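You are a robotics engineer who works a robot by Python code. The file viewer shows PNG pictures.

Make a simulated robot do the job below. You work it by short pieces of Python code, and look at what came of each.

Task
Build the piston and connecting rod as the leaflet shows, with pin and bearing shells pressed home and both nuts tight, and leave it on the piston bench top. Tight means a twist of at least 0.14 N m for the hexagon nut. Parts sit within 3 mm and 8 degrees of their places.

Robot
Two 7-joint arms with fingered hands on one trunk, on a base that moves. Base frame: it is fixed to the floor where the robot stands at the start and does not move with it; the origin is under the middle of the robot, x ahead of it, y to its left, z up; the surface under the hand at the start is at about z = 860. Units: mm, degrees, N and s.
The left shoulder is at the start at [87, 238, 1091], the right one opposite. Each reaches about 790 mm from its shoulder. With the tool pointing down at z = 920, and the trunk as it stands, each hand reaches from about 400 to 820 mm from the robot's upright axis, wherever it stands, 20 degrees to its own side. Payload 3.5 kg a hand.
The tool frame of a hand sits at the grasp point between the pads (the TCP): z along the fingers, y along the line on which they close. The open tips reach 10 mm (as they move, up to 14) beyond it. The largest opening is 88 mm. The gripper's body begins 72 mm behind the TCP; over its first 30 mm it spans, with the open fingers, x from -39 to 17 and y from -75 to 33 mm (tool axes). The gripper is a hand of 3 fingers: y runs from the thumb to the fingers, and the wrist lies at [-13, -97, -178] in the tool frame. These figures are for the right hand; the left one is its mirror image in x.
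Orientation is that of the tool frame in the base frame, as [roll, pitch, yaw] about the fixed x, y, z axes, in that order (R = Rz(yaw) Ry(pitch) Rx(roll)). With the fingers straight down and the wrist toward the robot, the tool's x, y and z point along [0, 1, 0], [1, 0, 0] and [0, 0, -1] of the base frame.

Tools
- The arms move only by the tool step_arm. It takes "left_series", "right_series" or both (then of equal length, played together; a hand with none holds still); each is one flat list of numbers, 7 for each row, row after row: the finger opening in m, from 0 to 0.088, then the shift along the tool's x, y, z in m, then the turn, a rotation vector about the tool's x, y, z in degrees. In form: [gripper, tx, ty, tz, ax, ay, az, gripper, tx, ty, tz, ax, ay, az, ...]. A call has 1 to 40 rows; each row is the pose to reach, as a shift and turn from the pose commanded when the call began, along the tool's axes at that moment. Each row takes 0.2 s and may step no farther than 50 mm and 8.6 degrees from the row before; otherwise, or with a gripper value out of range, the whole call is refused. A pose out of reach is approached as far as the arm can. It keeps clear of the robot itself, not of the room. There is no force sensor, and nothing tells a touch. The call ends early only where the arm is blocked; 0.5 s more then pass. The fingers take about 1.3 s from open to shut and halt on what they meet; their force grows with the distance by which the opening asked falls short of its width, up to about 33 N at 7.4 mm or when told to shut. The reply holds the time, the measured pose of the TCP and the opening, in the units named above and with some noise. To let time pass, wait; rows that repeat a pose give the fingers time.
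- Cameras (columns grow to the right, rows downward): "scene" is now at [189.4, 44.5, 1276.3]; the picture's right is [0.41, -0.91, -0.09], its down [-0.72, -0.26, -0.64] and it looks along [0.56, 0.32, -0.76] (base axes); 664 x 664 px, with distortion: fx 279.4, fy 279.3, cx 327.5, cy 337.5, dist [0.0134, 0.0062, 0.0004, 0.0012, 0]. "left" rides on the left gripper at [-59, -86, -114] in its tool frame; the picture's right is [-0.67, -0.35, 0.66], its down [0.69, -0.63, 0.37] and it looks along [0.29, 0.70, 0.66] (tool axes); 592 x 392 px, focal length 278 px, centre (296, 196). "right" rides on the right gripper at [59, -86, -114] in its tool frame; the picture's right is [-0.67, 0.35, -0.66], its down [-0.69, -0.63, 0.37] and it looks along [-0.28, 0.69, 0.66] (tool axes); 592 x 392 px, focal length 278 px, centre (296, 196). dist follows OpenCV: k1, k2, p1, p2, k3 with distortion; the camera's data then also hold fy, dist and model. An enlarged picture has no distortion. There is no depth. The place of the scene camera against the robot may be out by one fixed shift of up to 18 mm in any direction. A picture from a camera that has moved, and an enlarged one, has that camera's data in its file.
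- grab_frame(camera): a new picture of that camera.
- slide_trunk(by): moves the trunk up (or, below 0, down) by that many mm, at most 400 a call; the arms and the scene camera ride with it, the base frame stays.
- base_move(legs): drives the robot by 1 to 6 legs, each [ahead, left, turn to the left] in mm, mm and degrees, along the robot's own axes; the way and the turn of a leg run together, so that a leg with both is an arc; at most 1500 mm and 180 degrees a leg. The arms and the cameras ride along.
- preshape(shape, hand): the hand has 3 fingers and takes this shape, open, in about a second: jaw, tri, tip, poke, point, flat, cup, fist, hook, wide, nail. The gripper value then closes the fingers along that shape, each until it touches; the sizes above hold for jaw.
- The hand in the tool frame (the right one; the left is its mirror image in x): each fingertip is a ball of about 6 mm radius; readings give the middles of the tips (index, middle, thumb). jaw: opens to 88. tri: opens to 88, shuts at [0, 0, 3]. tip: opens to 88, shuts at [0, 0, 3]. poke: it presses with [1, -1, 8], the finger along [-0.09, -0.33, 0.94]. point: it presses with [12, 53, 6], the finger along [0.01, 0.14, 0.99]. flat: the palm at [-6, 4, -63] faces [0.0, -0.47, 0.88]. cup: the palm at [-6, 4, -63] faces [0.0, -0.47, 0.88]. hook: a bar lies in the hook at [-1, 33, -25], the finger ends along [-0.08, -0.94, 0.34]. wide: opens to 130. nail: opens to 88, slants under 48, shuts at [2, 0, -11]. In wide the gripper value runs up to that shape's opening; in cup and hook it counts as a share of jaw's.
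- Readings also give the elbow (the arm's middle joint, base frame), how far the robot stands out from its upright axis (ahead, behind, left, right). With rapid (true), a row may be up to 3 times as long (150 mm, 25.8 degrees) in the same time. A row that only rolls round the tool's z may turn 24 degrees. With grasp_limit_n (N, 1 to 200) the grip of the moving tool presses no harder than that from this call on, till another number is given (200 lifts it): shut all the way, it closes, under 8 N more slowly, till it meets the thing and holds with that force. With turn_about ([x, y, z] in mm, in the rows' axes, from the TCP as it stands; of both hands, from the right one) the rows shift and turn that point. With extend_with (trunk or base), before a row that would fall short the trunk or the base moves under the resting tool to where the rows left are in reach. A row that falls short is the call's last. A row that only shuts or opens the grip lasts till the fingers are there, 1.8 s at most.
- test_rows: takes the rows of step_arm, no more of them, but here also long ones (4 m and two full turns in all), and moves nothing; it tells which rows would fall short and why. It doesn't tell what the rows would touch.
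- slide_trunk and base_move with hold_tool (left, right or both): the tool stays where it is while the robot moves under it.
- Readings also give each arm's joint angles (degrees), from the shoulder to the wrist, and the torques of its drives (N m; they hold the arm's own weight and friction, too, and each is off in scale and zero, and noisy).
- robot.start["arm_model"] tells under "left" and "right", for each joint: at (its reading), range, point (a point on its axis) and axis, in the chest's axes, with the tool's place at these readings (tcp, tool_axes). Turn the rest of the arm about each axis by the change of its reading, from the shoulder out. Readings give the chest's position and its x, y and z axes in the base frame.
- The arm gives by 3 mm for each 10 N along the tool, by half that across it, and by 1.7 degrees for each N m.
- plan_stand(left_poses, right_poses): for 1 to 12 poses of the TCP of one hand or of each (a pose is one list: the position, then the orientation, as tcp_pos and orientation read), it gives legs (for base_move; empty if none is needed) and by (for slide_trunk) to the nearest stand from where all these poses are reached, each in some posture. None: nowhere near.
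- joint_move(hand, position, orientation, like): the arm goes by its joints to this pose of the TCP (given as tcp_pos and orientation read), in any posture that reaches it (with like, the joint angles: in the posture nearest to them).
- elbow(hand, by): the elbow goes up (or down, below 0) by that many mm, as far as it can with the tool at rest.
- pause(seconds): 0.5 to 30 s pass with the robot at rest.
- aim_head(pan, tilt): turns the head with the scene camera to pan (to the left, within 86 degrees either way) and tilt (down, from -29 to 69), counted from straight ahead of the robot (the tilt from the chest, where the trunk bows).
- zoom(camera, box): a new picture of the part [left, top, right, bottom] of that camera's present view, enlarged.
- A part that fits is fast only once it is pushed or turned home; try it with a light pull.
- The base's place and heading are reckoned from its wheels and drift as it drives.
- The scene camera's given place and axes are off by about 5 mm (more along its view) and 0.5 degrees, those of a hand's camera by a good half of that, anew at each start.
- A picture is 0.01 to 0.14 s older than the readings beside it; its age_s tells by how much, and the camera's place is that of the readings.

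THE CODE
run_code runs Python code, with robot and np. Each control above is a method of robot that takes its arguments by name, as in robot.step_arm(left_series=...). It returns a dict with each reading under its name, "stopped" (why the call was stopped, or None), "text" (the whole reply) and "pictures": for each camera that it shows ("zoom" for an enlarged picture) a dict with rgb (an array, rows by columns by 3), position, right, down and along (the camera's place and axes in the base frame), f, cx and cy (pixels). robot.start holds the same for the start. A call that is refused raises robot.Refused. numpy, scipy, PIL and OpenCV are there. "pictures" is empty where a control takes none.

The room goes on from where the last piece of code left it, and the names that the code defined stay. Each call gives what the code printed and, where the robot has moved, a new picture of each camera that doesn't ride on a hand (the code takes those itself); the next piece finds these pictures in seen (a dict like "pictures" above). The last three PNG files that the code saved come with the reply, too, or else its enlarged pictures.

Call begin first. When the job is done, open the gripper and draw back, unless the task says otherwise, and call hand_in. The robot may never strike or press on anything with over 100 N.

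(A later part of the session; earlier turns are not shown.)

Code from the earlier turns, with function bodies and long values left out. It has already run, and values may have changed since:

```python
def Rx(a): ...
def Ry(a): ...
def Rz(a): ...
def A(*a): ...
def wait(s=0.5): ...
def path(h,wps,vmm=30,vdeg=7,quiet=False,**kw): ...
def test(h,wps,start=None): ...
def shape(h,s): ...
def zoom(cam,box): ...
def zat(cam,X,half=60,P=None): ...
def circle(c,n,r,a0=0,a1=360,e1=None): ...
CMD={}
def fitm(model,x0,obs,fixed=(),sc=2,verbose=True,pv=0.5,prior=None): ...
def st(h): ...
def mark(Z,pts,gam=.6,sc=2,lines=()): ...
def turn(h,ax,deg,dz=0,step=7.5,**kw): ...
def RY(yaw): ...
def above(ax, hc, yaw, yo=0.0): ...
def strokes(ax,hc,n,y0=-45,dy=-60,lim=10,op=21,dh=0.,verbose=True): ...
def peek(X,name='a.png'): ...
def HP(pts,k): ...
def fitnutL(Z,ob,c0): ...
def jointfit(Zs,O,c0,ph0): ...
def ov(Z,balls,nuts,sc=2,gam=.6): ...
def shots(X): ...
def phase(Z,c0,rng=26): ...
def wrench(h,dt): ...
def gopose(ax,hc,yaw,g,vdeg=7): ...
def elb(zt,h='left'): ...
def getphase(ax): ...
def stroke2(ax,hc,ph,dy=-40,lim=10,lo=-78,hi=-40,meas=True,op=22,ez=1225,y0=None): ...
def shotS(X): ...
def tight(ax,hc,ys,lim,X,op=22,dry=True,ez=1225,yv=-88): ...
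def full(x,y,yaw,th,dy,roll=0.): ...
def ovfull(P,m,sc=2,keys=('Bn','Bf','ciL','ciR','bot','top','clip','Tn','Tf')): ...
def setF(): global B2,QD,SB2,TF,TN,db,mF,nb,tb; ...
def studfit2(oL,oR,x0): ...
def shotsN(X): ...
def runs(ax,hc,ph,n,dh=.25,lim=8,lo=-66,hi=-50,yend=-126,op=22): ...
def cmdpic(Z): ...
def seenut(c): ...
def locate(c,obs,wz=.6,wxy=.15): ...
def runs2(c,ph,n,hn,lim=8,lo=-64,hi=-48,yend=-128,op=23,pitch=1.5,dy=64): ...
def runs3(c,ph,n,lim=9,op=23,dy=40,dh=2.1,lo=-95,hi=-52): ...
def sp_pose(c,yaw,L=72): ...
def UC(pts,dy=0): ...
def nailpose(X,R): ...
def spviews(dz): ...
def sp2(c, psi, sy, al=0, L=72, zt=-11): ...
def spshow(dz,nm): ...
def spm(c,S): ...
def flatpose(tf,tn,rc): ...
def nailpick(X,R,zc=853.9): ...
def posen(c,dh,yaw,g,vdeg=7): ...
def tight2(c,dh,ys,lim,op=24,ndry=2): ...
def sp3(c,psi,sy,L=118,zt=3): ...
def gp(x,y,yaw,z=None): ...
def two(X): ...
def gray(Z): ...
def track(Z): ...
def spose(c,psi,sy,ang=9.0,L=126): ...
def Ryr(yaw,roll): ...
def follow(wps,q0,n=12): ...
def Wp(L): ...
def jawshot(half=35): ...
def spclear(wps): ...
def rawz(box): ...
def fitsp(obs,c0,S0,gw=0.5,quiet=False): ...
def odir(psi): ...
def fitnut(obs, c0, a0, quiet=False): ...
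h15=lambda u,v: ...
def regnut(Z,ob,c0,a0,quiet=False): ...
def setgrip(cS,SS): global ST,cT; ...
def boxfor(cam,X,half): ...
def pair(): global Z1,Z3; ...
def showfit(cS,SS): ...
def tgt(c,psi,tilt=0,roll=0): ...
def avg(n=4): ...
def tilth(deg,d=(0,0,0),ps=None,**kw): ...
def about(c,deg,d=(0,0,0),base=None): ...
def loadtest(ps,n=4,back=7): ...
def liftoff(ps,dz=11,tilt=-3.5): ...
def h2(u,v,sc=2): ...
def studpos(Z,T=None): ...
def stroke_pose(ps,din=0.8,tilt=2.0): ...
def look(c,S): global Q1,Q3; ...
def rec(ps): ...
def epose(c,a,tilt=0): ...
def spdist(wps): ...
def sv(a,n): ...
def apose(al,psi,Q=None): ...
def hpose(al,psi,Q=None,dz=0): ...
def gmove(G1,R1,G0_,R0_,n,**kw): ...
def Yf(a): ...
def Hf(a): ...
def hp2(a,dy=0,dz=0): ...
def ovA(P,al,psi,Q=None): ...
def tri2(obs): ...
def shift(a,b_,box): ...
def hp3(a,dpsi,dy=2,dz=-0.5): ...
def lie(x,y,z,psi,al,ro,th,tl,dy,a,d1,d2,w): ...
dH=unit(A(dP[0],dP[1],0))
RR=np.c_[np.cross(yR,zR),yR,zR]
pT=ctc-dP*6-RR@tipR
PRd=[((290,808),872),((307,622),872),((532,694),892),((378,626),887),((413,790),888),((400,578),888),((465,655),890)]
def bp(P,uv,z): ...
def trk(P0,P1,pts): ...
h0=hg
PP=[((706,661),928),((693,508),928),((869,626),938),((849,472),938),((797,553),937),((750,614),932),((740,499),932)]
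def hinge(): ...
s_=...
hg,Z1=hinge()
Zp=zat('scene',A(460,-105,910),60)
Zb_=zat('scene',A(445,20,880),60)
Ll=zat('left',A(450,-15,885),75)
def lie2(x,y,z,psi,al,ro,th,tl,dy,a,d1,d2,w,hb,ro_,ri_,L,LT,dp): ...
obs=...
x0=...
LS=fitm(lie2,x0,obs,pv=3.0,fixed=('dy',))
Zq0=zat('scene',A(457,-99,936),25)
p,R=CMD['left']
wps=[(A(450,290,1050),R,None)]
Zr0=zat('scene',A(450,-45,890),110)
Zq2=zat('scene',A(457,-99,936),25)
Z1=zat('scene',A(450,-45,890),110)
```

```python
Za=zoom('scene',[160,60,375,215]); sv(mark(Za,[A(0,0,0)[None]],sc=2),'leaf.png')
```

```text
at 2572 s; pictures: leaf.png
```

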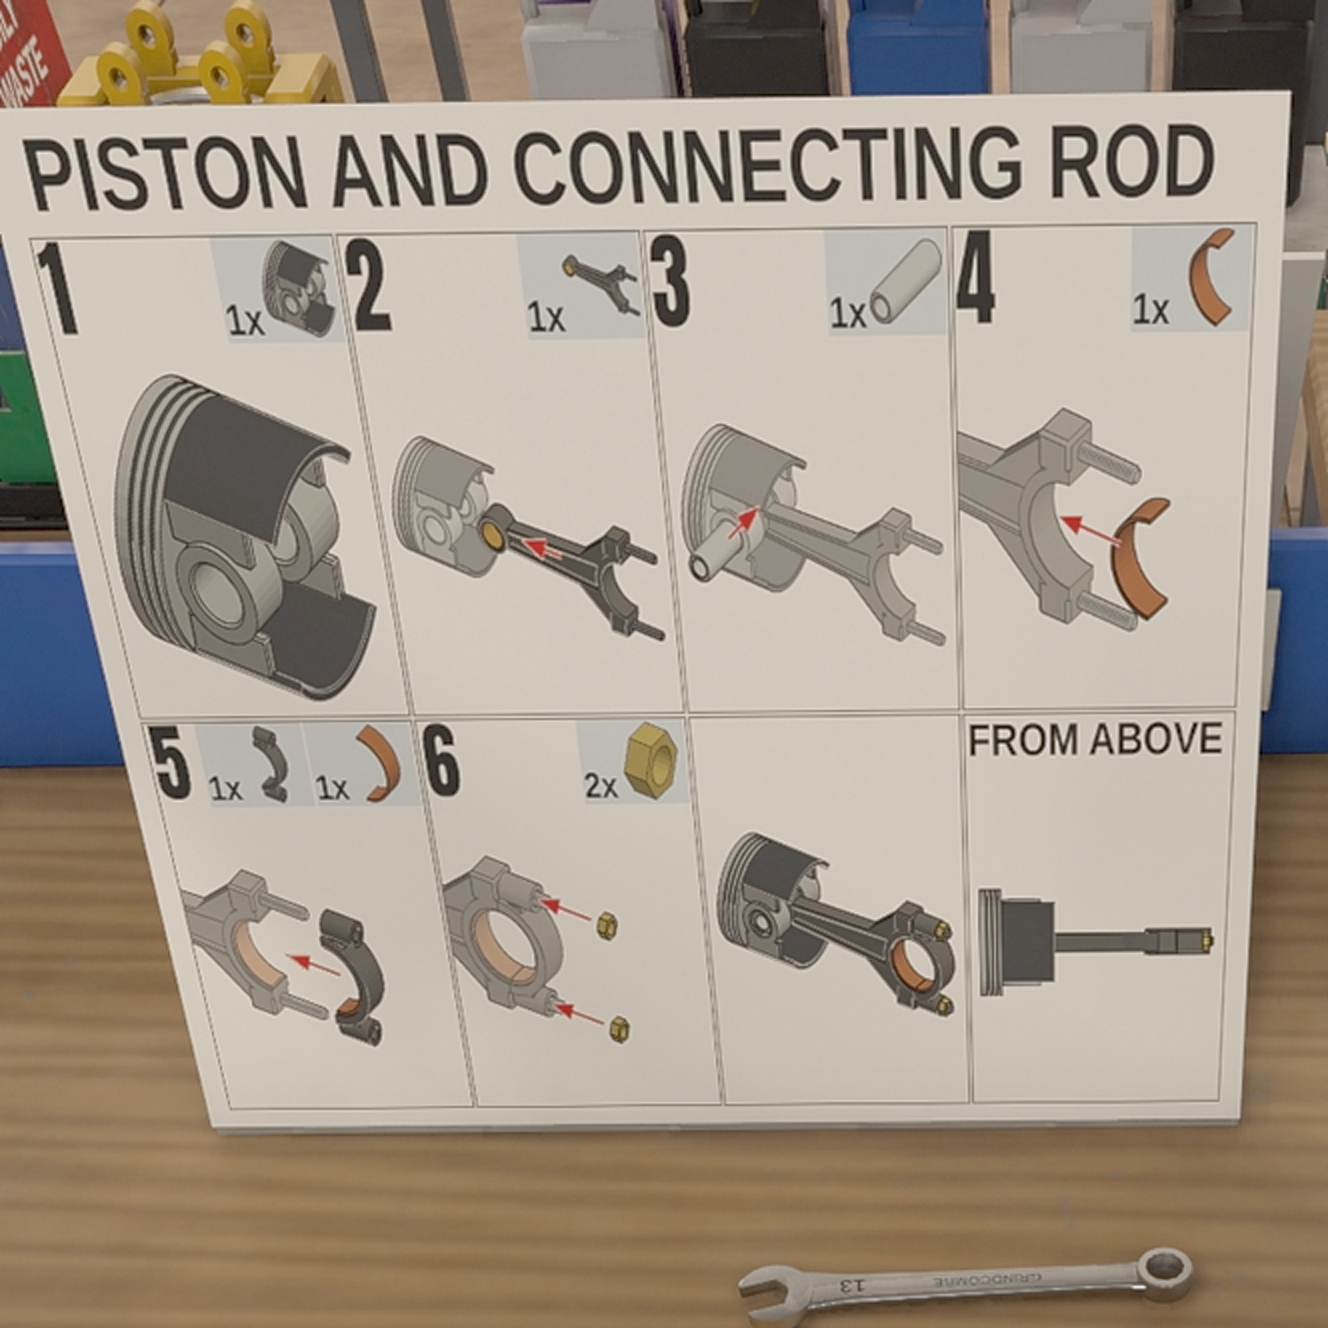

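Request:
hand_in()

```text
Handed in.
```

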